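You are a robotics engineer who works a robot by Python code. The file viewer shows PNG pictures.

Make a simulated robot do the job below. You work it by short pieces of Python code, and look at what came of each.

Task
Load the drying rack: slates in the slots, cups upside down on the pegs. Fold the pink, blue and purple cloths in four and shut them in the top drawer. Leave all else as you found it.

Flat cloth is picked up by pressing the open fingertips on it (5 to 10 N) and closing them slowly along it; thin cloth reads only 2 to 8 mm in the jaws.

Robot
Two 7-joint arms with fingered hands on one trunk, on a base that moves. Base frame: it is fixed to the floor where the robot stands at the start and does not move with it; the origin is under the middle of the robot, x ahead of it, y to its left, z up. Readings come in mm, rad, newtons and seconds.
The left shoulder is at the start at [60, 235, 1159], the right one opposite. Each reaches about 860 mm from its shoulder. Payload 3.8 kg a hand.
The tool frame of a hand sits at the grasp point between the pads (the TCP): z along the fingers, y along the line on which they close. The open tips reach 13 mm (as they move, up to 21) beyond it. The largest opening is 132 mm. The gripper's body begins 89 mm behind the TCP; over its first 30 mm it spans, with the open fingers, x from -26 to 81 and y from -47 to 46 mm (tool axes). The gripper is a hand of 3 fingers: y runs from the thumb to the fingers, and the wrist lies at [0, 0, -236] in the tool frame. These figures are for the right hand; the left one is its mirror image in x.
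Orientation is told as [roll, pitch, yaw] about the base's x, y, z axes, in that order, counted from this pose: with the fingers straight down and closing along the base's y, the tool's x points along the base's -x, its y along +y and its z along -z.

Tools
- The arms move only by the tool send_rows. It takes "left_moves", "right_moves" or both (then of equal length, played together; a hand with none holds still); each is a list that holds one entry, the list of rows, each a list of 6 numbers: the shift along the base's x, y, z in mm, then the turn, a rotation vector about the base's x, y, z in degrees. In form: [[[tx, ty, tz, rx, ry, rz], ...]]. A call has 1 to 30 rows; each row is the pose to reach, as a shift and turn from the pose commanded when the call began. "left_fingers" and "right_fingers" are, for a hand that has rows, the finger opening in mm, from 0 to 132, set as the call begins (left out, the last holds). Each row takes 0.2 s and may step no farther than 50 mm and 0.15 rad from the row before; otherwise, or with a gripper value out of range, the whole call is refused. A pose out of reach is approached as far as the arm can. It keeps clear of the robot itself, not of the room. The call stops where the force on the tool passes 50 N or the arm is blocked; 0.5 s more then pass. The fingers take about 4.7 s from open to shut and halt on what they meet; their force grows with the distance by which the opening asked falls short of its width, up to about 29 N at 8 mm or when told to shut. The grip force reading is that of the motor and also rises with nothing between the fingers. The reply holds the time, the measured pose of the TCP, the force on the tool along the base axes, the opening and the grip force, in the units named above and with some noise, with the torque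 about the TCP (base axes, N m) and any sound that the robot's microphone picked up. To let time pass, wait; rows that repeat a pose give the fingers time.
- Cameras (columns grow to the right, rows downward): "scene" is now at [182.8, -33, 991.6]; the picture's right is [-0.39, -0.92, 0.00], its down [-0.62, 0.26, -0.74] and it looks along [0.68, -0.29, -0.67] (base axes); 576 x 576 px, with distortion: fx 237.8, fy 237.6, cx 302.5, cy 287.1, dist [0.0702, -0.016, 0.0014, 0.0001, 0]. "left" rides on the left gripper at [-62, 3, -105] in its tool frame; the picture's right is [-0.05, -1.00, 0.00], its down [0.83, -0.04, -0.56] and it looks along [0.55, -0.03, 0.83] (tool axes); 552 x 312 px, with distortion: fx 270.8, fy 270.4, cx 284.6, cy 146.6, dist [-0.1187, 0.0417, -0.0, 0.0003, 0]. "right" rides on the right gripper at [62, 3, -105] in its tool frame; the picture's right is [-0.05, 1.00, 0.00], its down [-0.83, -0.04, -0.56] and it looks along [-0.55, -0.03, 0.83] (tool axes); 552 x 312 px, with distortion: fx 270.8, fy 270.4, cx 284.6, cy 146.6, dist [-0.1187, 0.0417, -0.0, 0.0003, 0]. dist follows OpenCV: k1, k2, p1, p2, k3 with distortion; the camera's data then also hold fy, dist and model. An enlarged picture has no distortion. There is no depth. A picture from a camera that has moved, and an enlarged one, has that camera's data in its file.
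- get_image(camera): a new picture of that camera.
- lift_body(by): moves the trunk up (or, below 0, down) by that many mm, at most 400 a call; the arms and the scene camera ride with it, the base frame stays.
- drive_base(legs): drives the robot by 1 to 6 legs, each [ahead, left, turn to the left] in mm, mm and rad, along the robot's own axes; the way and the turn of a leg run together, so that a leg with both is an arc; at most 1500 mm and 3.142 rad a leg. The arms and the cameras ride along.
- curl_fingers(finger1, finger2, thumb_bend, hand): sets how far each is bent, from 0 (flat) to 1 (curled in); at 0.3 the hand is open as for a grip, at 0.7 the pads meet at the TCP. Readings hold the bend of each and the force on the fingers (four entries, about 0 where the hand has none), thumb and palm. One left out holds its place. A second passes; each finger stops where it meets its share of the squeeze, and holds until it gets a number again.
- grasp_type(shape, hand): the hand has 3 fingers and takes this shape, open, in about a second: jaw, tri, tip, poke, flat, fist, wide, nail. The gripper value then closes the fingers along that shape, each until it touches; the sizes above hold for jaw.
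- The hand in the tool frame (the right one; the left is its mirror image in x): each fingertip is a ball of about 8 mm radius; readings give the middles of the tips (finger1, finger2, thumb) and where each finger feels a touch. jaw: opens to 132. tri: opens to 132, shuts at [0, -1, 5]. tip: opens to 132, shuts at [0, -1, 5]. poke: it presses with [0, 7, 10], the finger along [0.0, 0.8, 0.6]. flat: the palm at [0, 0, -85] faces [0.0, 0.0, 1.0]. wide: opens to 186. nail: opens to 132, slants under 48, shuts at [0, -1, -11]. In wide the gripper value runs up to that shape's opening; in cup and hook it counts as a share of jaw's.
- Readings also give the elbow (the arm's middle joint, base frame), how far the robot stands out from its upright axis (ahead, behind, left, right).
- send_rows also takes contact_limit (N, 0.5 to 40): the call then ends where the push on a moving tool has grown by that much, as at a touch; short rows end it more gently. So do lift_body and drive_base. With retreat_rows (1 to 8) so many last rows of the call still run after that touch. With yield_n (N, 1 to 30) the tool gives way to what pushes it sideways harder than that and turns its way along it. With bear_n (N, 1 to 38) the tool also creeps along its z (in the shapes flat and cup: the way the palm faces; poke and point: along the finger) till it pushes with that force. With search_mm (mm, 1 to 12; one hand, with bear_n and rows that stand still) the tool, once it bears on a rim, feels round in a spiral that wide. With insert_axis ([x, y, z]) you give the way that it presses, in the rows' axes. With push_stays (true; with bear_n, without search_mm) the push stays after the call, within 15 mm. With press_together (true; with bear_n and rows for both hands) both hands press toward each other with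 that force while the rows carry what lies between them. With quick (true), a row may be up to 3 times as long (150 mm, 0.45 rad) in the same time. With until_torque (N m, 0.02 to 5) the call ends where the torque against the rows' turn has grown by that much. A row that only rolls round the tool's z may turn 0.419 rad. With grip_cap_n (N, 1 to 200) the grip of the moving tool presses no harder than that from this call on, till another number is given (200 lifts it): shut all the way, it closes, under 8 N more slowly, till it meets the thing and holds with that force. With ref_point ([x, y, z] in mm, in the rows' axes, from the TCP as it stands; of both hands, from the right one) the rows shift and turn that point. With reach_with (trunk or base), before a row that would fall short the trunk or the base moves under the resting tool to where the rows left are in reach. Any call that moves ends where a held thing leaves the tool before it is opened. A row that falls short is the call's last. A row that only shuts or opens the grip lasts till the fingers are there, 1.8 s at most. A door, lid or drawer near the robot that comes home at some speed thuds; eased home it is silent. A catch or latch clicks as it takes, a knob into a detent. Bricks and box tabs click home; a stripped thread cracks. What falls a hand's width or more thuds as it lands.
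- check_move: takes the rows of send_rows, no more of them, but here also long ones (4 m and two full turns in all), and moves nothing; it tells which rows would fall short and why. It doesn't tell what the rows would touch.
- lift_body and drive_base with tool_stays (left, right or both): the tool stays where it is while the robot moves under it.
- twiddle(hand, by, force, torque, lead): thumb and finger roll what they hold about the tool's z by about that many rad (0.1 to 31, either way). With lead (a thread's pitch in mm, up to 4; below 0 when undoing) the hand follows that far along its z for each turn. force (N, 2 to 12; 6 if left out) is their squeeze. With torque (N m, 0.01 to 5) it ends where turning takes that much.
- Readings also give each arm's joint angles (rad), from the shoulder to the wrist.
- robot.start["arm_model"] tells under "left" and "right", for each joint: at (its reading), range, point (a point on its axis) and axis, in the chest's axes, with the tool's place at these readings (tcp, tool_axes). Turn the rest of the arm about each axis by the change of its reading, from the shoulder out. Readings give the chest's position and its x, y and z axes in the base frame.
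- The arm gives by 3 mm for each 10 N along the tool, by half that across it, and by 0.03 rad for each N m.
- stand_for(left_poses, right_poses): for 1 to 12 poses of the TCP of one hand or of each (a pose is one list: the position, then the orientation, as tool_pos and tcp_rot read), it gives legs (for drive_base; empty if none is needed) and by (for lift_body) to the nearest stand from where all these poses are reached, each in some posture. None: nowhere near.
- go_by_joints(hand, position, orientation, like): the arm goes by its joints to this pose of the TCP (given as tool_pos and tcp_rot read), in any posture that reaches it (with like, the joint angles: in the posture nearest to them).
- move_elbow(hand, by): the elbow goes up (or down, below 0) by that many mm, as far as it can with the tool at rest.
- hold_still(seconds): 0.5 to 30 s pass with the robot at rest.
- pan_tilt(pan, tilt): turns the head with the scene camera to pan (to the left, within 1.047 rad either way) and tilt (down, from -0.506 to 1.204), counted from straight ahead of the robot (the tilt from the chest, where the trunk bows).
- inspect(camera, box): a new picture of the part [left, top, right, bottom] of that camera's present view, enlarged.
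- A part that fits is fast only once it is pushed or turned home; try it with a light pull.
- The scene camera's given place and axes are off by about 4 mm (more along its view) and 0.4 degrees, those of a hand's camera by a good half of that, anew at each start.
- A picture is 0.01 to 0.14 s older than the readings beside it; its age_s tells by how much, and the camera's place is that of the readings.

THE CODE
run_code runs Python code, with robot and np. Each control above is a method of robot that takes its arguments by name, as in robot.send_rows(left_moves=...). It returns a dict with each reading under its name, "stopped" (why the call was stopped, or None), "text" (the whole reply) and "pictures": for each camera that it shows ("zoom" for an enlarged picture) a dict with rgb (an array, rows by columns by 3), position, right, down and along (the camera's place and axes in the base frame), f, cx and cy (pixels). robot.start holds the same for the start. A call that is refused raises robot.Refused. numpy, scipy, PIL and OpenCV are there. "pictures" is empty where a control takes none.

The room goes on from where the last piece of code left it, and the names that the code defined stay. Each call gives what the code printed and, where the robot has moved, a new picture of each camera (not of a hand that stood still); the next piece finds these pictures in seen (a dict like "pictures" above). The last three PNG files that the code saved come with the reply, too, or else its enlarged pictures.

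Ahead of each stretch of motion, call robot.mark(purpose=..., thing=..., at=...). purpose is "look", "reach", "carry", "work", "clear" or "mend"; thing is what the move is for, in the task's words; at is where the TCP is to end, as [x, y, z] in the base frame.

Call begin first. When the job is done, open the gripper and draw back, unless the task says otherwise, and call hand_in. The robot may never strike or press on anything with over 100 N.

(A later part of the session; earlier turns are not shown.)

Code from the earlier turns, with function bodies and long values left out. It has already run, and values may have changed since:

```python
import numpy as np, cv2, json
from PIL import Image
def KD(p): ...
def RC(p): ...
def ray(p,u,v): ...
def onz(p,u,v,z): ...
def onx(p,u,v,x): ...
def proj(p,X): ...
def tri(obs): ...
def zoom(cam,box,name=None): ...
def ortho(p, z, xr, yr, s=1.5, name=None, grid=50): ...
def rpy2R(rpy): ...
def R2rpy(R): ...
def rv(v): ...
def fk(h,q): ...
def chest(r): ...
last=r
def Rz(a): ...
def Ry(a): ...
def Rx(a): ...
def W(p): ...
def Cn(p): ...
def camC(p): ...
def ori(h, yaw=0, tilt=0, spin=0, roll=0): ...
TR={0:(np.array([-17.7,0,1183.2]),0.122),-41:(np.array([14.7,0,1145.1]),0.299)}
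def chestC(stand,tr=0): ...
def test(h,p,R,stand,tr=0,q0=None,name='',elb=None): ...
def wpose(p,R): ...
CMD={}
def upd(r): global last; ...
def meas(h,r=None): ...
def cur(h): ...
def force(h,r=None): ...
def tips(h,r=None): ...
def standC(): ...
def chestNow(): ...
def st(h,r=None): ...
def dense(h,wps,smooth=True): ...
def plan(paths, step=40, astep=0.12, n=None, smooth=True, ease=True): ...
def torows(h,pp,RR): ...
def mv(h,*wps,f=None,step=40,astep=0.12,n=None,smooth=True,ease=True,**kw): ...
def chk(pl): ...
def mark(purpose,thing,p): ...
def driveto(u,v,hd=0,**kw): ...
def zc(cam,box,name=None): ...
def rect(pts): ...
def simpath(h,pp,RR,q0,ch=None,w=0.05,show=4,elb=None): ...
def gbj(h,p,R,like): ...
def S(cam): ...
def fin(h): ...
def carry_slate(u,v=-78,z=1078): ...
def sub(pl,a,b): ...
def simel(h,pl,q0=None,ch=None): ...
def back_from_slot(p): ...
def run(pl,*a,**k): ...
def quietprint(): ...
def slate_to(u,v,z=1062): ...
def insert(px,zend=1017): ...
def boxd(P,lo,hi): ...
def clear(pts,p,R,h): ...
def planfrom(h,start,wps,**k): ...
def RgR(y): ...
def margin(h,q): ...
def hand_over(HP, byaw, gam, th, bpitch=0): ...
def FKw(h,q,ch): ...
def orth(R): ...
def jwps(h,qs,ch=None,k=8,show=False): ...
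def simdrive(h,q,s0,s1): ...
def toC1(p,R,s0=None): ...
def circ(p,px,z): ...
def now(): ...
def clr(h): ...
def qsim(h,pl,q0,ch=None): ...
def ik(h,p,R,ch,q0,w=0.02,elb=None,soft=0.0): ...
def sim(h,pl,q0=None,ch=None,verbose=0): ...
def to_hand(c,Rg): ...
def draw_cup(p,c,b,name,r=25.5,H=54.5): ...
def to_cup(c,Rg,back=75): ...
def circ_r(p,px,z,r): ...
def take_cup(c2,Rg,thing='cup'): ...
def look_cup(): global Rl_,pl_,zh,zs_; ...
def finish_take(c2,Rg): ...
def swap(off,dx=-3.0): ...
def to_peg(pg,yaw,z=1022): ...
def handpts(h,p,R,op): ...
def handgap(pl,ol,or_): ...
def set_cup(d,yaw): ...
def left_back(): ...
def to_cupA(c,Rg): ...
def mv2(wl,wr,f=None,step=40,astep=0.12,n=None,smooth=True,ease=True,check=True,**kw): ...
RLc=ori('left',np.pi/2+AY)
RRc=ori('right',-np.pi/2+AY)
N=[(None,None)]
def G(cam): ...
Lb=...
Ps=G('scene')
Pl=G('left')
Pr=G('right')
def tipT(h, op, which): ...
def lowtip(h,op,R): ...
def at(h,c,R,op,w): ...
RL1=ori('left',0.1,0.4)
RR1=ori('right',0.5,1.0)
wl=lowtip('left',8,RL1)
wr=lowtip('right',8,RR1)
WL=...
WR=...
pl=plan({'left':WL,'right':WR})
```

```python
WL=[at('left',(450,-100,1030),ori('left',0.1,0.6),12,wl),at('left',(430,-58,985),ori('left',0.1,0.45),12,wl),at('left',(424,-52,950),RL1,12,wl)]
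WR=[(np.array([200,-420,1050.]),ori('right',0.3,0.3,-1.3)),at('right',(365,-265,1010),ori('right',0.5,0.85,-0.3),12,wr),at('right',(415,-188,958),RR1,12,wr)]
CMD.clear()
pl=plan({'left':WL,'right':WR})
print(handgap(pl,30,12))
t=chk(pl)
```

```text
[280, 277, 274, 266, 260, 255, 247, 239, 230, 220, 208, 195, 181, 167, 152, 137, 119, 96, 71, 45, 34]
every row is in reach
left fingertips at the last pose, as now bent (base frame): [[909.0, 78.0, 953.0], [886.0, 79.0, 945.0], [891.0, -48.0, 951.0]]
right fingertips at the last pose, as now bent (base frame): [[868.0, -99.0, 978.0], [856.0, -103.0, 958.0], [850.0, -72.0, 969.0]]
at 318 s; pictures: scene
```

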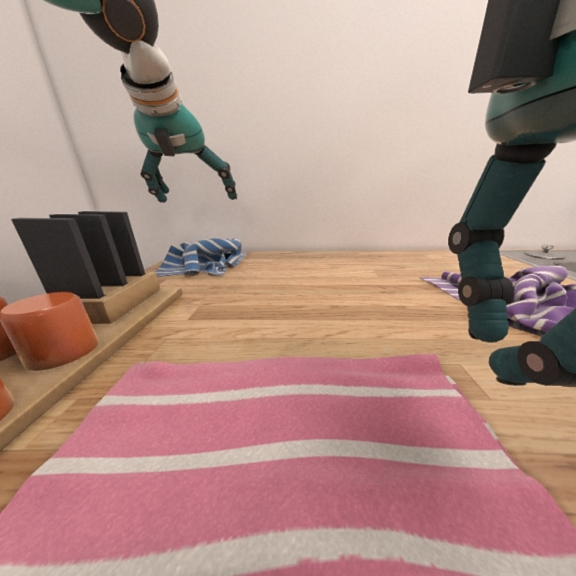

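```python
mark('reach','blue cloth',WL[-1][0])
run(pl,{'left':12})
print(tips('left').round(1),tips('right').round(1))
Pl=G('left');Pr=G('right')
Image.fromarray(Pl['rgb']).resize((1104,624),Image.BICUBIC).save('b.png')
Image.fromarray(Pr['rgb']).resize((1104,624),Image.BICUBIC).save('c.png')
Z=zc('scene',[130,190,290,310],'a.png')
```

```text
left p [436.4 -65.5 959.5] z [ 0.39  0.03 -0.92] y [-0.1   1.   -0.01] F [ 0.  -0.1  0.1] M [0.01 0.   0.02] open 12.2 grip 0.0 elbow [  72.   20. 1258.] q [ 1.75  0.87 -1.86  1.06 -1.36  0.91 -0.93] stop None
right p [ 411.  -174.6  975.4] z [ 0.75  0.4  -0.53] y [ 0.47 -0.88  0.01] F [-0.4 -1.1 -0.8] M [ 0.12 -0.04  0.1 ] open 11.9 grip 0.1 elbow [  80. -468. 1262.] q [ 2.    0.11 -2.18  1.09  0.76 -0.43 -2.81] stop None
   left joints allow a turn about the tool's z of: [2.094, -4.189] | right joints allow a turn about the tool's z of: [5.934, -0.698]
[[448.  -50.3 960.1]
 [425.4 -52.6 949.8]
 [439.4 -80.4 955.9]] [[ 428.1 -182.9  982.3]
 [ 416.5 -188.3  962.9]
 [ 406.6 -159.2  973.3]]
at 323 s; pictures: scene, right, left, b.png, c.png, a.png
```

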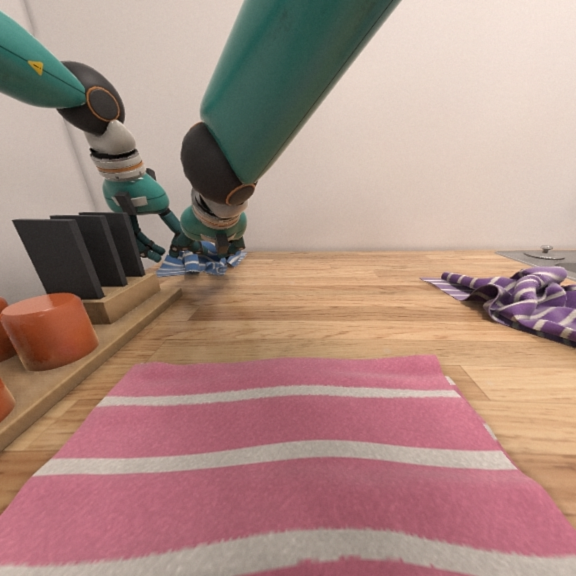

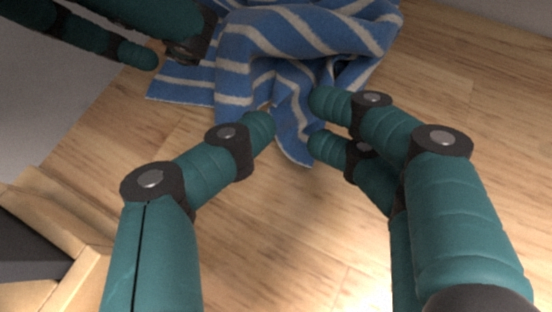

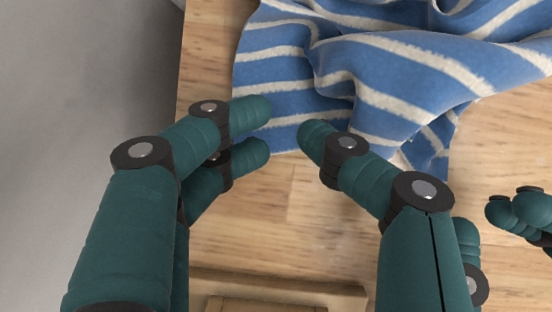

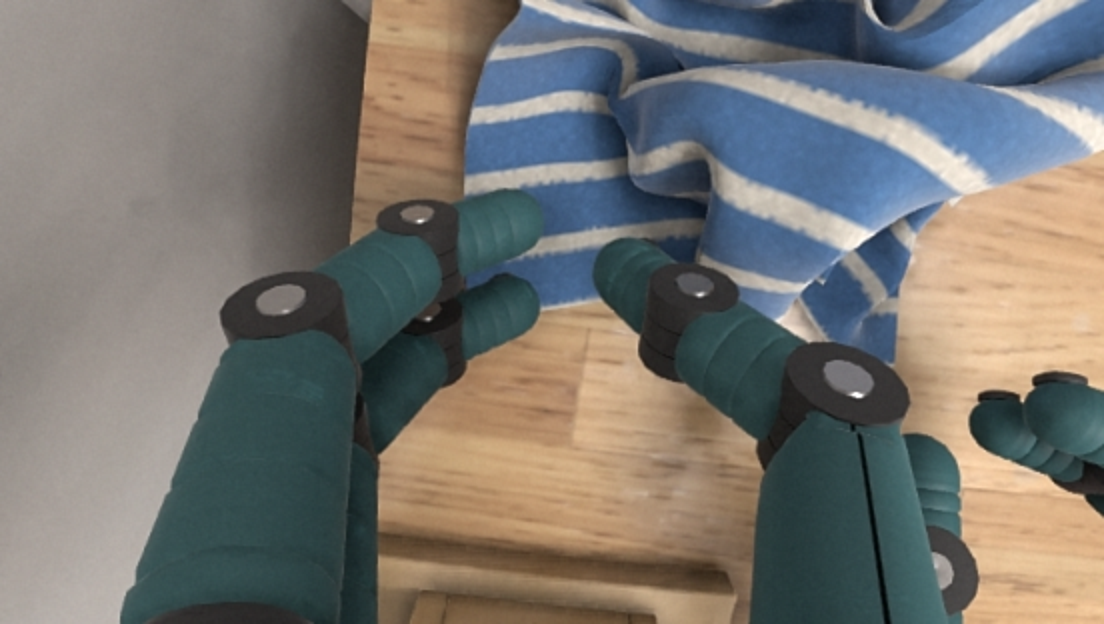

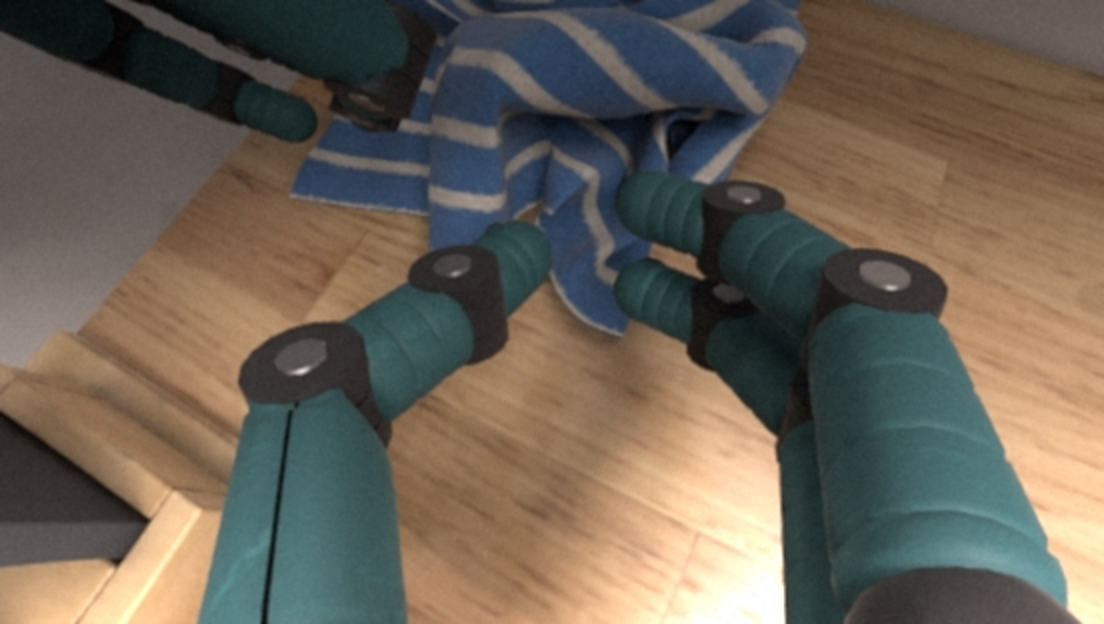

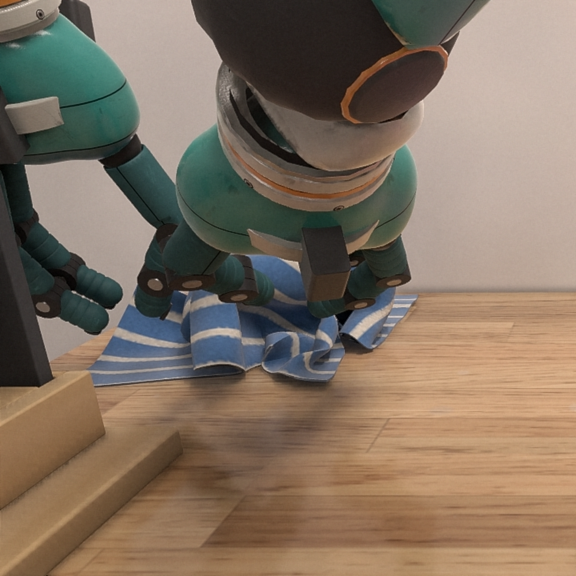

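```python
print('NR by right',onz(Pr,621/2-.25,334/2-.25,916).round(1),'NL by right',onz(Pr,291/2-.25,196/2-.25,916).round(1),'NR by left',onz(Pl,895/2-.25,362/2-.25,916).round(1))
print(tri([(Pr,621/2-.25,334/2-.25),(Pl,895/2-.25,362/2-.25)]))
ortho(Pr,917,(390,500),(-230,-110),6,'a.png',grid=10)
def tipnow(h):
    T=np.array(last[h+'_fingertips']);P=tips(h);i=P[:2,2].argmin();return T[i]
tl=tipnow('left');tr_=tipnow('right');print(tl,tr_)
def att(c,R,t): return (np.array(c,float)-R@t,R)
z=923.5
DL=[att((424,-52,z),RL1,tl)];DR=[att((424,-176,z),RR1,tr_)]
pl=plan({'left':DL,'right':DR});ql=sim('left',pl)[0];qr=sim('right',pl)[0];print(handgap(pl,12,12))
GL=[att((415,-100,z),ori('left',0.1,0.4),tl),att((385,-185,z),ori('left',0.1,0.4),tl),att((310,-208,z),ori('left',0.05,0.35),tl),att((195,-208,z),ori('left',0,0.3),tl)]
GR=[att((415,-290,z),ori('right',0.35,0.85),tr_),att((385,-420,z),ori('right',0.15,0.65),tr_),att((310,-452,z),ori('right',0.05,0.5),tr_),att((195,-452,z),ori('right',0,0.35),tr_)]
old=dict(CMD);CMD['left']=DL[-1];CMD['right']=DR[-1]
pl2=plan({'left':GL,'right':GR},step=20);CMD.clear();CMD.update(old)
sim('left',pl2,ql);sim('right',pl2,qr,verbose=3);print(handgap(pl2,12,12))
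```

```text
NR by right [ 421.7 -185.2  916. ] NL by right [417.7 -45.7 916. ] NR by left [ 414.5 -180.6  916. ]
(array([ 417.79, -183.06,  916.72]), [4.2, 4.2])
[12.7 14.   5. ] [-11.6  14.6   5.3]
left rows 2 err 0.0 clear 26 slates @1 min margin 0.69 J3 maxstep 0.02 end [ 1.71  0.85 -1.87  1.05 -1.38  0.87 -0.92] [  75.   17. 1244.]
right rows 2 err 0.0 clear 27 counter @1 min margin 0.24 J7 maxstep 0.09 end [ 1.94 -0.01 -2.31  0.91  0.82 -0.33 -2.76] [  73. -441. 1227.]
[35, 31]
left rows 25 err 0.0 clear 20 slates @5 min margin 0.47 J4 maxstep 0.09 end [ 2.    0.91 -2.01  2.04 -1.74  0.91  0.  ] [  54.   10. 1328.]
   0 [ 1.95  0.   -2.31  0.94  0.82 -0.33 -2.75] [  74. -445. 1233.] 28 counter e0
   3 [ 2.01  0.12 -2.33  1.12  0.87 -0.36 -2.75] [  81. -472. 1264.] 34 counter e0
   6 [ 2.06  0.21 -2.37  1.25  0.97 -0.36 -2.78] [  83. -496. 1289.] 39 counter e0
   9 [ 2.11  0.3  -2.43  1.36  1.1  -0.33 -2.85] [  82. -520. 1314.] 45 counter e0
   12 [ 2.15  0.38 -2.49  1.45  1.29 -0.32 -2.97] [  78. -541. 1333.] 50 counter e0
   15 [ 2.23  0.41 -2.55  1.59  1.4  -0.31 -2.98] [  67. -547. 1359.] 55 counter e3
   18 [ 2.31  0.44 -2.55  1.76  1.5  -0.34 -2.98] [  53. -550. 1384.] 59 counter e1
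   21 [ 2.29  0.57 -2.4   1.91  1.46 -0.51 -2.96] [  52. -587. 1388.] 62 counter e0
   24 [ 2.29  0.62 -2.33  2.03  1.44 -0.6  -2.89] [  49. -603. 1392.] 63 counter e0
right rows 25 err 3.0 clear 28 counter @0 min margin 0.02 J3 maxstep 0.10 end [ 2.29  0.62 -2.33  2.03  1.44 -0.6  -2.89] [  49. -603. 1392.]
[35, 43, 52, 60, 68, 75, 81, 86, 91, 96, 100, 103, 105, 107, 108, 110, 111, 111, 110, 110, 110, 110, 110, 109, 109]
at 323 s; pictures: a.png
```

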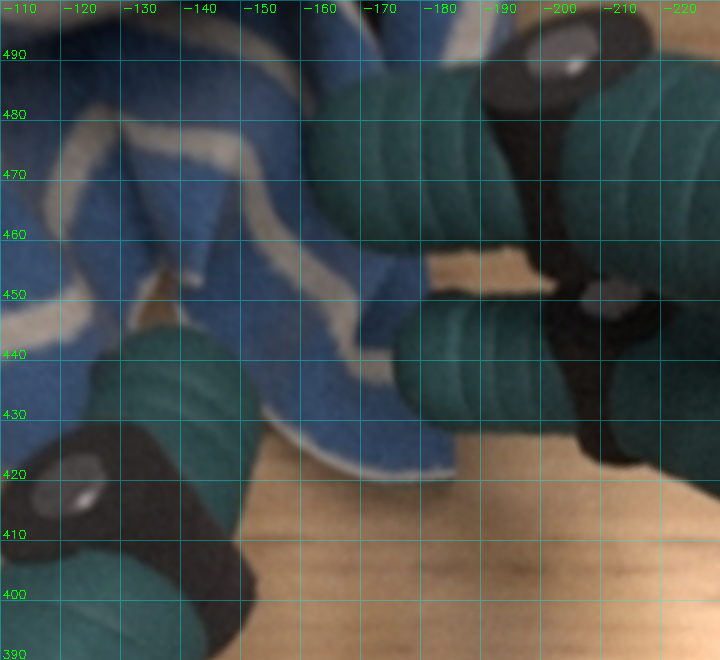

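```python
DL=[att((424,-53,z+2),RL1,tl)];DR=[att((429,-176,z+2),RR1,tr_)]
GL=[att((415,-100,z),ori('left',0.1,0.4),tl),att((388,-185,z),ori('left',0.1,0.4),tl),att((310,-208,z),ori('left',0.05,0.35),tl),att((195,-208,z),ori('left',0,0.3),tl)]
GR=[att((415,-290,z),ori('right',0.35,0.85,-0.15),tr_),att((388,-420,z),ori('right',0.15,0.65,-0.35),tr_),att((310,-452,z),ori('right',0.05,0.5,-0.4),tr_),att((195,-452,z),ori('right',0,0.35,-0.4),tr_)]
old=dict(CMD);CMD['left']=DL[-1];CMD['right']=DR[-1]
pl2=plan({'left':GL,'right':GR},step=20);CMD.clear();CMD.update(old)
sim('left',pl2,ql);sim('right',pl2,qr,verbose=3);print(handgap(pl2,12,12))
for p,R in GR: print([(R@tipT('right',12,w)).round(1)[2] for w in 'abt'])
```

```text
left rows 25 err 0.0 clear 20 slates @5 min margin 0.47 J4 maxstep 0.10 end [ 2.    0.91 -2.01  2.04 -1.74  0.91  0.  ] [  54.   10. 1328.]
   0 [ 1.95 -0.   -2.33  0.92  0.86 -0.31 -2.76] [  73. -443. 1231.] 30 counter e0
   3 [ 1.99  0.13 -2.3   1.11  0.89 -0.37 -2.72] [  84. -477. 1260.] 35 counter e0
   6 [ 2.02  0.25 -2.3   1.25  0.98 -0.4  -2.72] [  89. -510. 1283.] 41 counter e0
   9 [ 2.05  0.38 -2.31  1.36  1.11 -0.43 -2.74] [  90. -545. 1303.] 47 counter e0
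   12 [ 2.07  0.48 -2.32  1.43  1.28 -0.45 -2.8 ] [  87. -576. 1317.] 52 counter e0
   15 [ 2.1   0.57 -2.31  1.55  1.4  -0.51 -2.82] [  80. -601. 1334.] 58 counter e0
   18 [ 2.14  0.64 -2.28  1.74  1.41 -0.6  -2.71] [  70. -619. 1353.] 61 counter e0
   21 [ 2.19  0.68 -2.27  1.9   1.41 -0.65 -2.62] [  61. -626. 1368.] 64 counter e0
   24 [ 2.23  0.7  -2.26  2.03  1.42 -0.68 -2.54] [  54. -629. 1379.] 65 counter e0
right rows 25 err 0.0 clear 30 counter @0 min margin 0.16 J7 maxstep 0.07 end [ 2.23  0.7  -2.26  2.03  1.42 -0.68 -2.54] [  54. -629. 1379.]
[32, 41, 49, 58, 66, 73, 79, 85, 90, 95, 100, 104, 107, 110, 112, 115, 117, 118, 118, 118, 118, 118, 119, 119, 119]
[np.float64(4.3), np.float64(-13.5), np.float64(-1.0)]
[np.float64(0.3), np.float64(-13.4), np.float64(-0.1)]
[np.float64(-1.4), np.float64(-11.9), np.float64(-0.7)]
[np.float64(-2.4), np.float64(-10.0), np.float64(-1.8)]
at 323 s; pictures: none, as the robot has not moved
```

```python
CMD.clear()
DL=[att((424,-53,z+5),RL1,tl)];DR=[att((429,-176,z+6),RR1,tr_)]
mark('reach','blue cloth',DL[0][0])
mv2(DL,DR,n=3)
print(tips('left').round(1),tips('right').round(1))
try:
    mv2(N,N,n=1,hold=5,check=False,bear_n=3,insert_axis=[0,0,-1])
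except robot.Refused as e: print('refused',e)
print(tips('left').round(1),tips('right').round(1));fin('left');fin('right')
Pl=G('left');Pr=G('right')
Image.fromarray(Pl['rgb']).resize((1104,624),Image.BICUBIC).save('b.png')
Image.fromarray(Pr['rgb']).resize((1104,624),Image.BICUBIC).save('c.png')
Z=zc('scene',[130,190,290,310],'a.png')
```

```text
left p [436.2 -66.3 937.3] z [ 0.39  0.04 -0.92] y [-0.1  1.   0. ] F [-0.2 -0.1  0.1] M [ 0.01 -0.04  0.01] open 12.2 grip 0.1 elbow [  76.   15. 1246.] q [ 1.72  0.84 -1.87  1.04 -1.38  0.89 -0.92] stop None
right p [ 424.7 -162.2  943.2] z [ 0.74  0.4  -0.54] y [ 0.48 -0.88  0.01] F [-0.7 -0.9 -0.5] M [ 0.08 -0.03  0.06] open 11.9 grip 0.1 elbow [  76. -448. 1223.] q [ 1.92  0.01 -2.23  0.89  0.86 -0.35 -2.89] stop None
   left joints allow a turn about the tool's z of: [2.094, -4.189] | right joints allow a turn about the tool's z of: [6.283, -0.524]
[[447.8 -51.1 937.9]
 [425.1 -53.3 927.8]
 [439.2 -81.2 933.5]] [[ 441.9 -170.4  949.9]
 [ 430.2 -176.   930.6]
 [ 420.2 -146.8  941.1]]
left p [435.3 -65.5 932.2] z [ 0.39  0.04 -0.92] y [-0.1   1.    0.01] F [-0.1  0.7  5. ] M [0.07 0.   0.  ] open 12.5 grip 0.1 elbow [  76.   15. 1243.] q [ 1.71  0.84 -1.87  1.04 -1.38  0.88 -0.92] stop None
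right p [ 425.3 -162.1  936. ] z [ 0.75  0.4  -0.53] y [ 0.48 -0.88  0.01] F [ 0.9 -0.3  4.2] M [ 0.08 -0.1   0.11] open 14.5 grip 0.1 elbow [  76. -446. 1214.] q [ 1.89 -0.   -2.24  0.86  0.84 -0.35 -2.89] stop None
   left joints allow a turn about the tool's z of: [2.094, -4.014] | right joints allow a turn about the tool's z of: [6.109, -0.524]
[[446.8 -50.3 932.9]
 [425.1 -52.8 922.8]
 [438.3 -80.4 928.4]] [[ 441.3 -170.4  943.4]
 [ 429.6 -176.2  924.1]
 [ 420.8 -146.7  933.9]]
[0.0, 3.3, 0.0, 0.0, 0.1, 0.2] [[-12.2, 14.0, 4.5], [11.9, 13.6, 5.3], [0.0, -15.1, 4.0]] [None, [16.0, 12.4, 13.4], None]
[0.0, 3.6, 0.0, 0.1, 0.0, 0.0] [[11.5, 15.0, 4.7], [-11.7, 14.4, 3.9], [0.1, -15.7, 3.9]] [None, [-15.3, 12.5, 14.3], None]
at 326 s; pictures: scene, right, left, b.png, c.png, a.png
```

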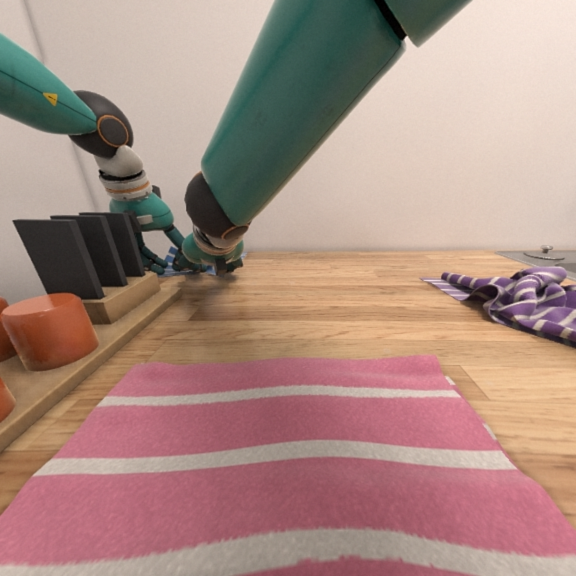

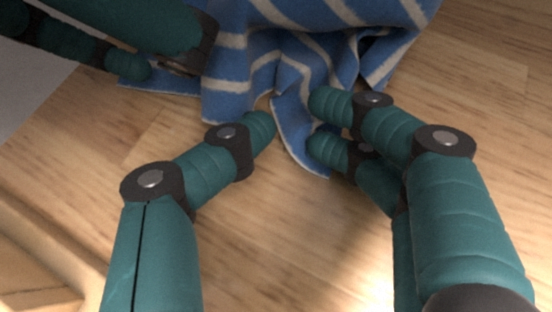

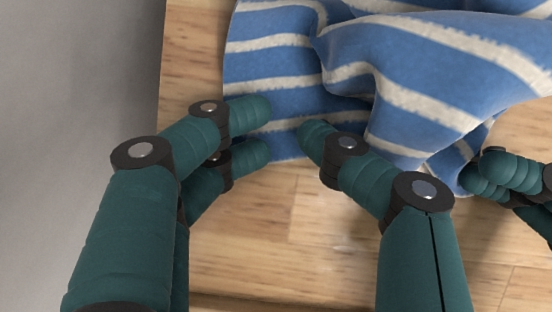

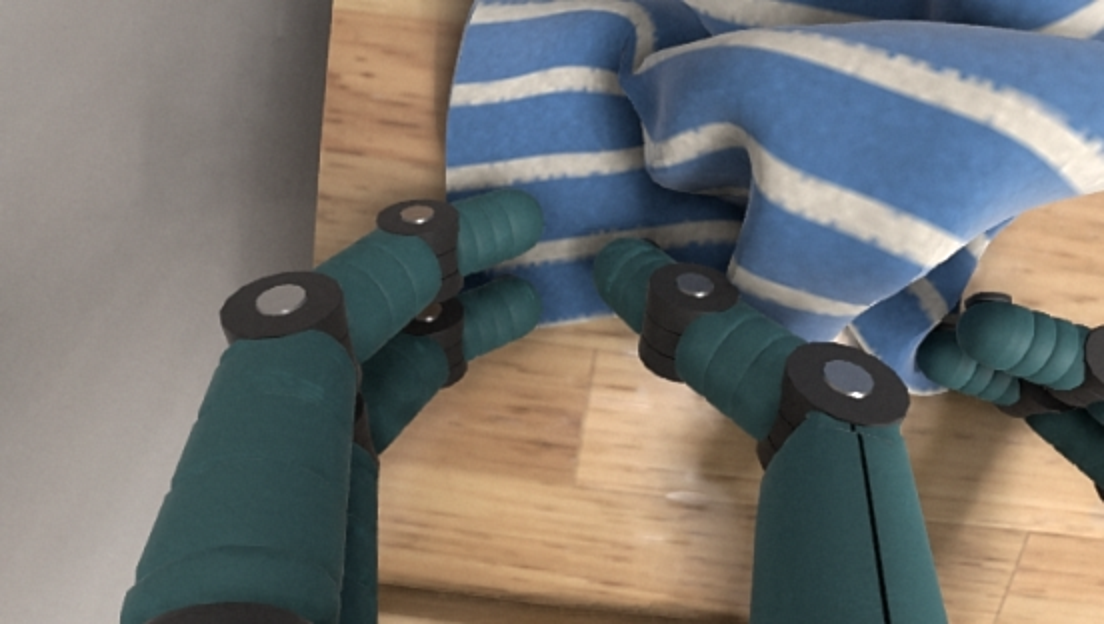

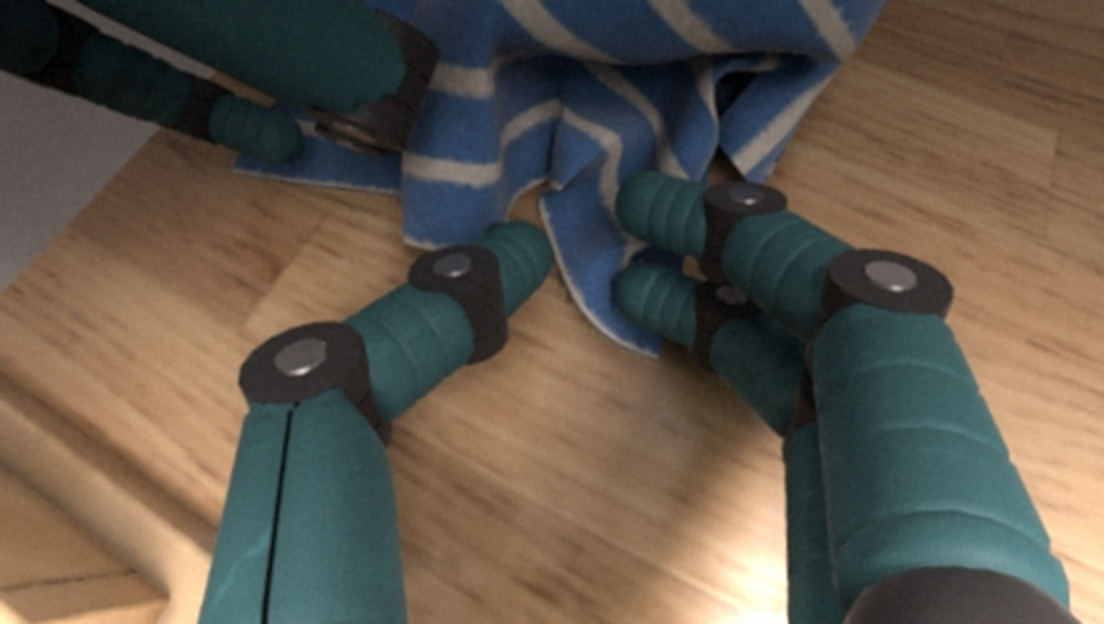

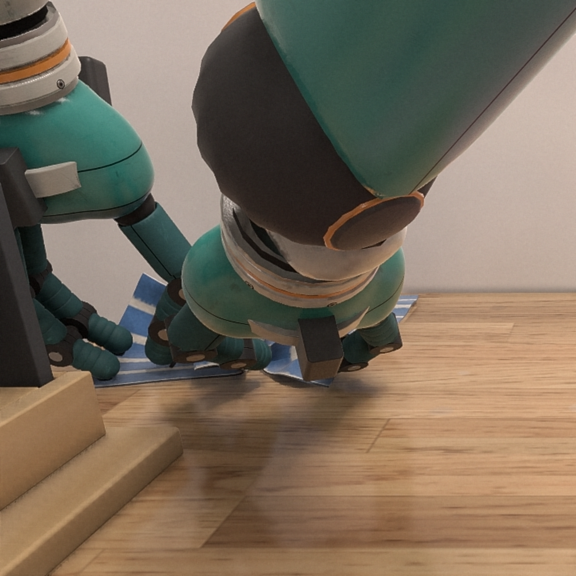

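```python
tl=tipnow('left');tr_=tipnow('right');zl=922.8;zr=923.8
GL=[att((418,-100,zl),ori('left',0.1,0.4),tl),att((388,-185,zl),ori('left',0.1,0.4),tl)]
GR=[att((418,-285,zr),ori('right',0.35,0.85,-0.15),tr_),att((388,-415,zr),ori('right',0.15,0.65,-0.35),tr_)]
mark('work','blue cloth',GR[-1][0])
mv2(GL,GR,step=18,bear_n=3,insert_axis=[0,0,-1])
print(tips('left').round(1),tips('right').round(1));fin('left');fin('right')
Pl=G('left');Pr=G('right')
Image.fromarray(Pl['rgb']).resize((1104,624),Image.BICUBIC).save('b.png')
Image.fromarray(Pr['rgb']).resize((1104,624),Image.BICUBIC).save('c.png')
Z=zc('scene',[150,170,390,350],'a.png')
```

```text
left p [ 398.3 -197.4  933.1] z [ 0.39  0.04 -0.92] y [-0.11  0.99  0.  ] F [0.4 1.4 4.3] M [ 0.05  0.05 -0.02] open 12.2 grip 0.0 elbow [  89.  -36. 1265.] q [ 1.82  0.7  -1.91  1.25 -1.52  0.91 -0.5 ] stop None
right p [ 396.2 -403.1  937.7] z [ 0.6  0.1 -0.8] y [-0.13 -0.97 -0.22] F [0.6 0.6 2.8] M [ 0.06 -0.    0.07] open 14.5 grip 0.1 elbow [  88. -587. 1316.] q [ 2.05  0.51 -2.28  1.44  1.34 -0.48 -2.84] stop None
   left joints allow a turn about the tool's z of: [2.443, -3.491] | right joints allow a turn about the tool's z of: [6.283, -0.349]
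[[ 409.7 -182.1  933.7]
 [ 387.9 -183.8  923.5]
 [ 401.5 -212.2  929.4]] [[ 406.3 -419.8  937.1]
 [ 388.1 -414.6  923.4]
 [ 400.6 -387.5  938.1]]
[0.0, 2.9, 0.1, 0.0, 0.1, 0.1] [[-12.2, 14.0, 4.5], [11.9, 14.6, 5.4], [0.0, -15.1, 4.0]] [None, [15.6, 13.2, 14.1], None]
[0.1, 3.1, 0.0, 0.0, 0.0, 0.1] [[11.5, 15.0, 4.7], [-11.8, 15.3, 5.3], [0.1, -15.7, 3.9]] [None, [-16.4, 14.1, 13.6], None]
at 330 s; pictures: scene, right, left, b.png, c.png, a.png
```

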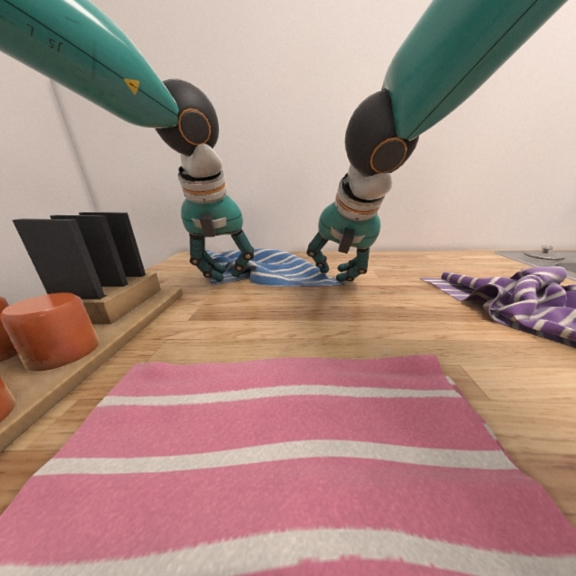

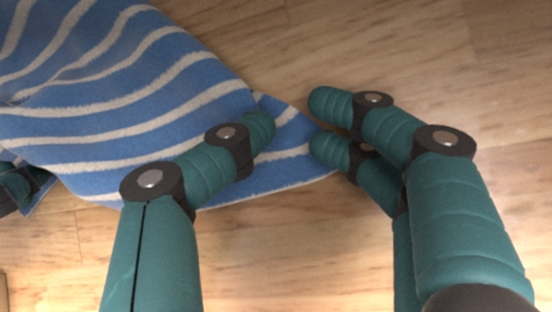

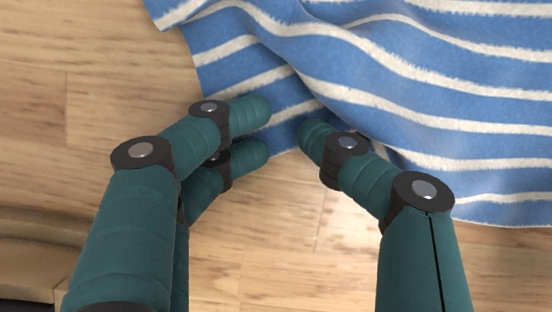

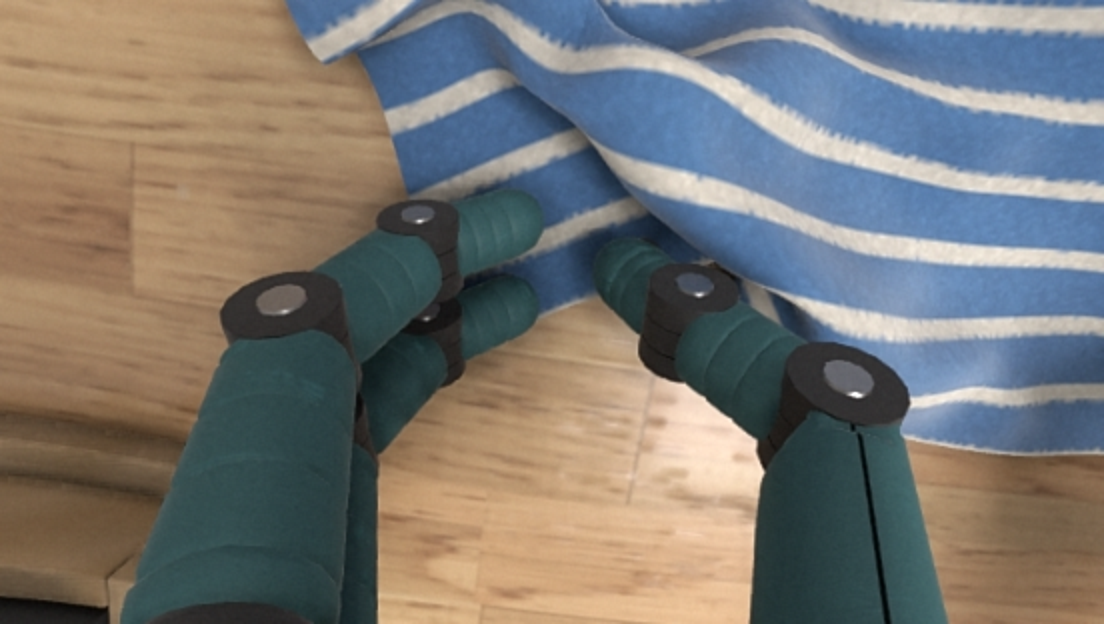

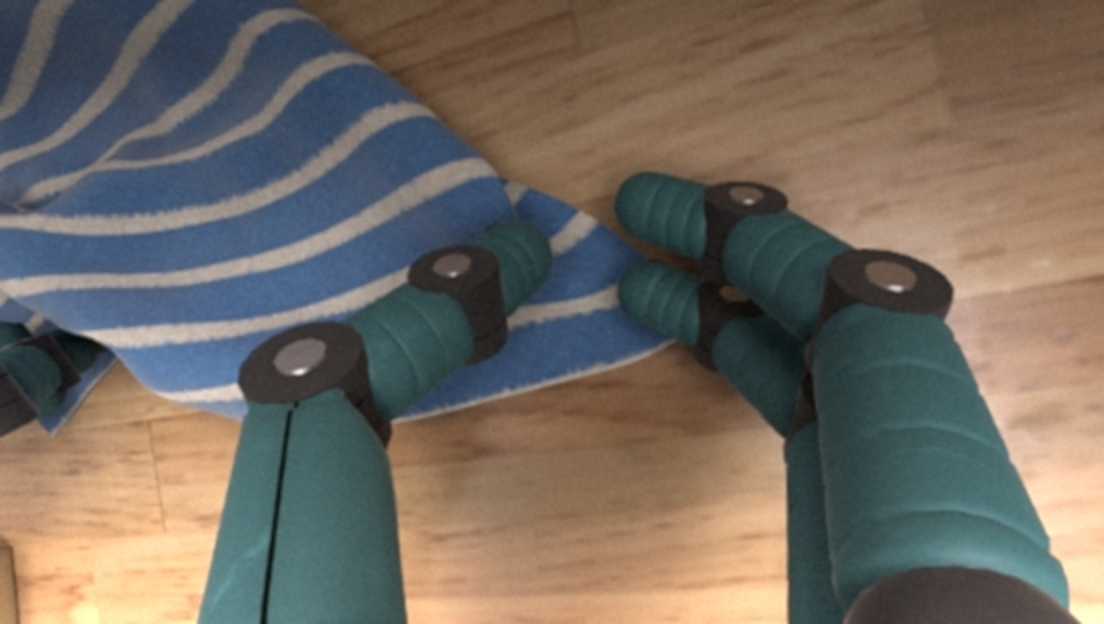

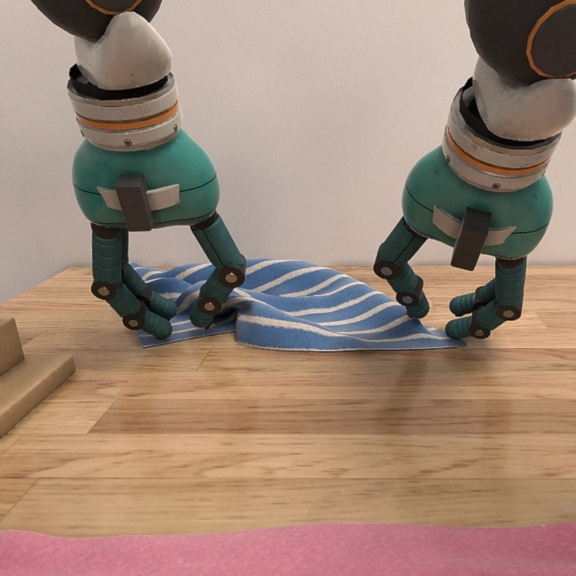

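```python
GL=[att((362,-226,zl),ori('left',0.05,0.38),tl),att((290,-236,zl),ori('left',0.0,0.35),tl),att((192,-215,zl),ori('left',0,0.3),tl)]
GR=[att((362,-490,zr),ori('right',0.1,0.55,-0.4),tr_),att((290,-508,zr),ori('right',0.05,0.45,-0.4),tr_),att((192,-489,zr),ori('right',0,0.35,-0.4),tr_)]
mark('work','blue cloth',GR[-1][0])
mv2(GL,GR,step=18,bear_n=3,insert_axis=[0,0,-1])
print(tips('left').round(1),tips('right').round(1));fin('left');fin('right')
Pl=G('left');Pr=G('right')
Image.fromarray(Pl['rgb']).resize((1104,624),Image.BICUBIC).save('b.png')
Image.fromarray(Pr['rgb']).resize((1104,624),Image.BICUBIC).save('c.png')
Z=zc('scene',[130,190,470,400],'a.png')
```

```text
left p [ 201.3 -228.9  932. ] z [ 0.3  -0.   -0.95] y [0.01 1.   0.  ] F [-0.1 -0.4  1.3] M [ 0.02 -0.01  0.01] open 12.5 grip 0.1 elbow [  57.   12. 1318.] q [ 1.96  0.91 -1.95  2.05 -1.76  0.96  0.02] stop None
right p [ 205.  -480.8  933.6] z [ 0.34  0.   -0.94] y [-0.37 -0.92 -0.14] F [ 0.4 -0.7  1.9] M [0.06 0.01 0.05] open 13.5 grip 0.0 elbow [  46. -663. 1379.] q [ 2.22  0.8  -2.3   2.09  1.35 -0.67 -2.57] stop None
   left joints allow a turn about the tool's z of: [2.967, -2.967] | right joints allow a turn about the tool's z of: [5.76, -0.524]
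[[ 214.4 -215.   931.4]
 [ 191.7 -213.9  923.1]
 [ 202.4 -244.   928.2]] [[ 211.1 -499.1  930.8]
 [ 191.4 -489.5  922.9]
 [ 212.2 -466.3  932.1]]
[0.0, 0.5, 0.1, 0.0, 0.1, 0.1] [[-12.2, 14.0, 4.5], [11.9, 14.9, 5.6], [0.0, -15.1, 4.0]] [None, [16.0, 13.7, 14.4], None]
[0.1, 0.1, 0.1, 0.0, 0.1, 0.1] [[11.5, 15.0, 4.7], [-11.7, 14.5, 5.4], [0.1, -15.7, 3.9]] None
at 333 s; pictures: scene, right, left, b.png, c.png, a.png
```

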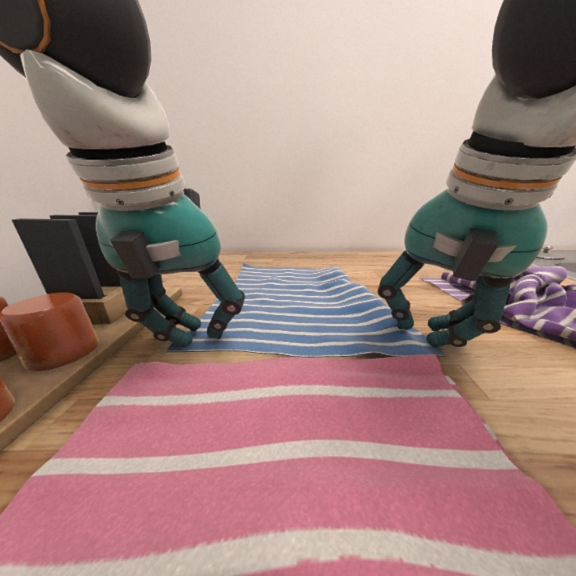

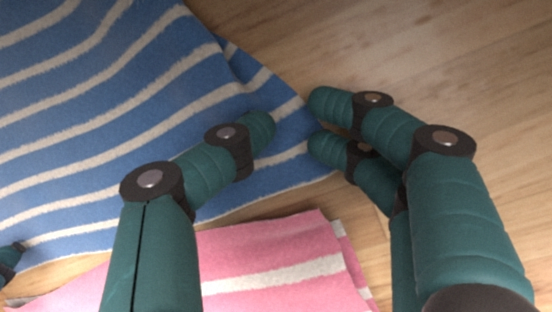

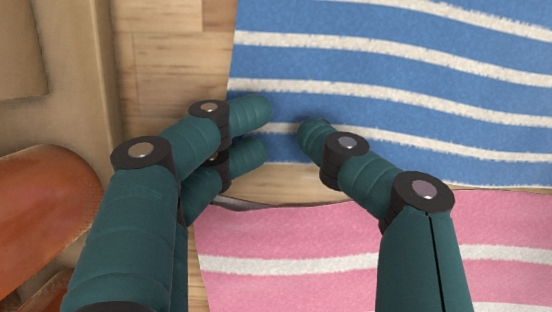

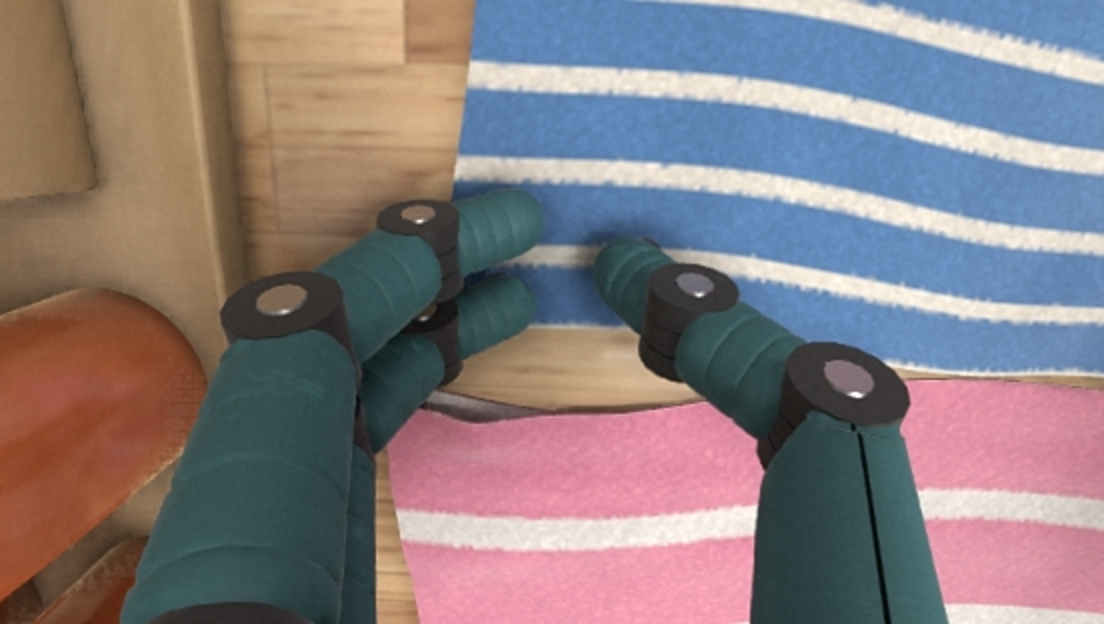

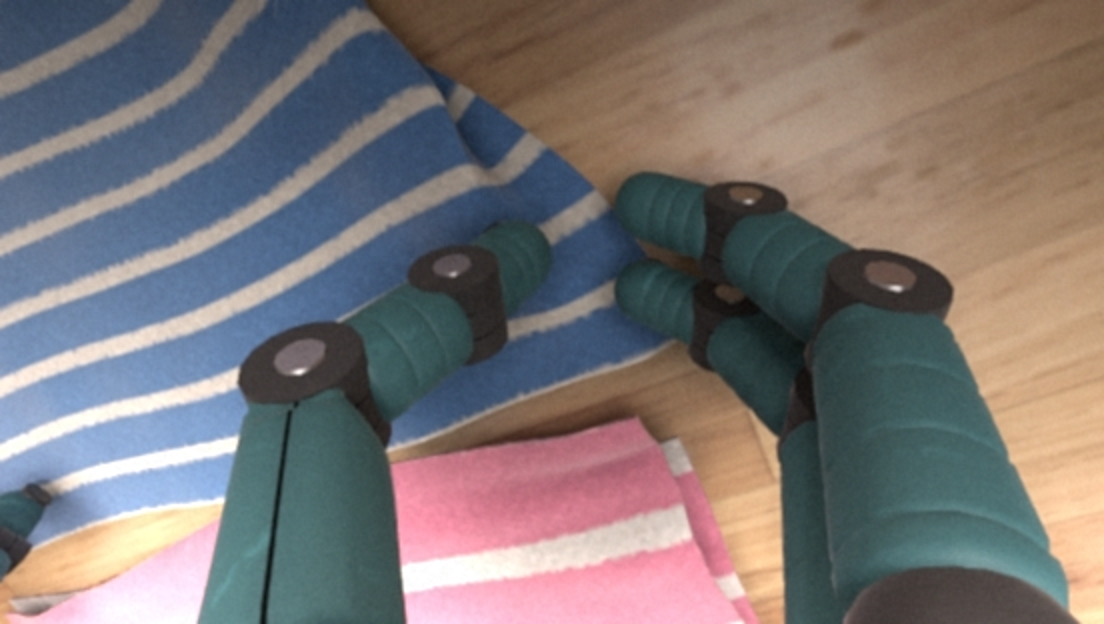

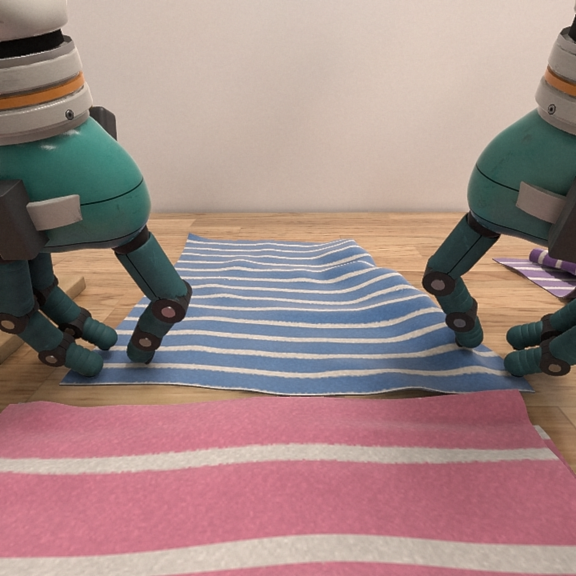

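```python
ortho(Z,917,(150,540),(-560,-160),2.2,'a.png',grid=50)
for n,px in dict(NL=(59,385),NR=(533,391),FL=(188,234),FR=(351,241)).items(): print(n,onz(Z,*px,917).round(1))
Z2=zc('scene',[300,250,440,370],'b.png')
```

```text
NL [ 176.7 -199.4  917. ]
NR [ 172.5 -496.   917. ]
FL [ 499.  -204.7  917. ]
FR [ 470.  -420.7  917. ]
at 333 s; pictures: a.png, b.png
```

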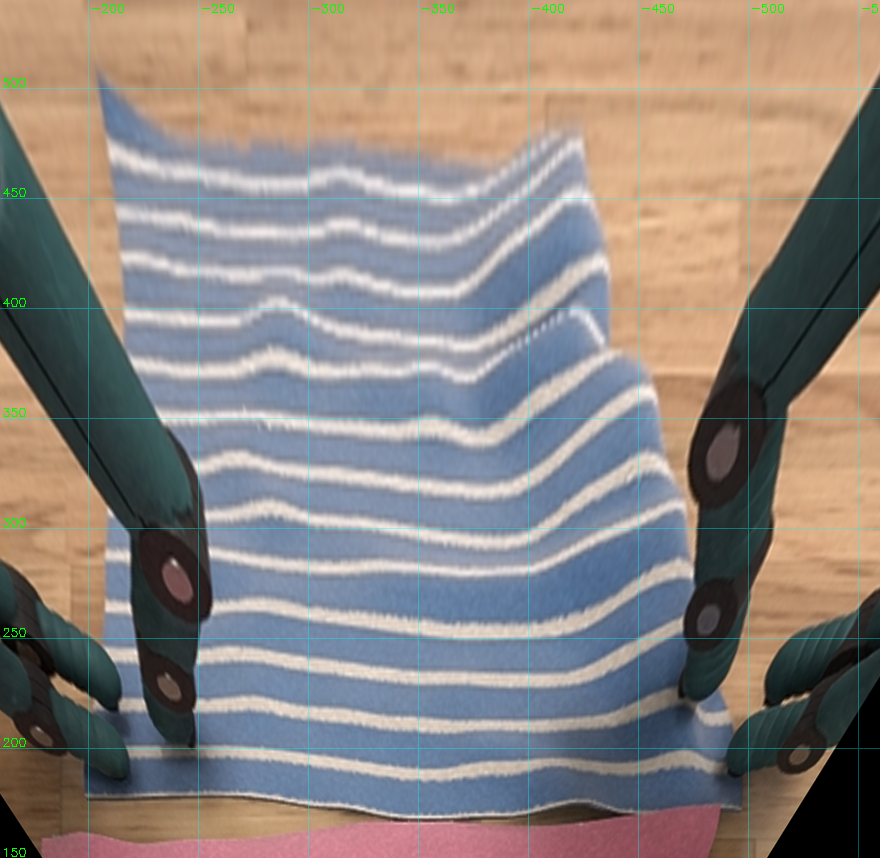

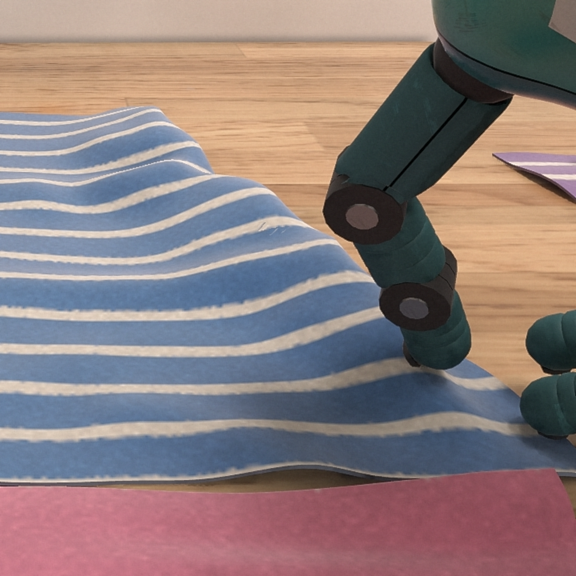

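```python
CMD.clear()
pL,RL_=meas('left');pR,RR_=meas('right')
WL=[(pL+[3,0,25],RL_),(np.array([270,-238,990.]),ori('left',0,0.12,0.9)),(np.array([325,-240,990.]),RLc)]
WR=[(pR+[3,0,25],RR_),(np.array([270,-480,1000.]),ori('right',0,0.15,-1.05)),(np.array([335,-475,1010.]),RRc)]
pl=plan({'left':WL,'right':WR});sim('left',pl);sim('right',pl);print(min(handgap(pl,44,12)))
mark('reach','blue cloth',WR[-1][0])
mv2(WL,WR,f={'left':44})
Pl=G('left');Pr=G('right')
Image.fromarray(Pl['rgb']).resize((1104,624),Image.BICUBIC).save('b.png')
Image.fromarray(Pr['rgb']).resize((1104,624),Image.BICUBIC).save('c.png')
Z=zc('scene',[170,190,470,400],'a.png')
```

```text
left rows 16 err 0.0 clear 69 cups @0 min margin 0.46 J4 maxstep 0.09 end [ 1.92  0.63 -1.86  1.1  -1.05  1.3   0.74] [  89.  -68. 1293.]
right rows 16 err 0.0 clear 86 counter @0 min margin 0.28 J7 maxstep 0.11 end [ 2.03  0.63 -2.07  1.07  2.3  -1.25 -2.57] [  84. -619. 1322.]
134
left p [ 324.3 -240.6  991.3] z [ 0.01 -0.02 -1.  ] y [-1.   -0.03 -0.01] F [-0.   0.1  0.1] M [-0.01 -0.01  0.  ] open 43.9 grip 0.0 elbow [  88.  -61. 1295.] q [ 1.92  0.65 -1.85  1.14 -1.05  1.27  0.76] stop None
right p [ 334.1 -474.9 1011.3] z [ 0.    0.01 -1.  ] y [-1.   -0.02 -0.  ] F [-0.3 -0.2 -0.3] M [ 0.03 -0.05  0.  ] open 13.5 grip 0.1 elbow [  84. -627. 1318.] q [ 2.01  0.65 -2.02  1.08  2.26 -1.26 -2.54] stop None
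   left joints allow a turn about the tool's z of: [3.84, -2.618] | right joints allow a turn about the tool's z of: [5.76, -0.524]
at 337 s; pictures: scene, right, left, b.png, c.png, a.png
```

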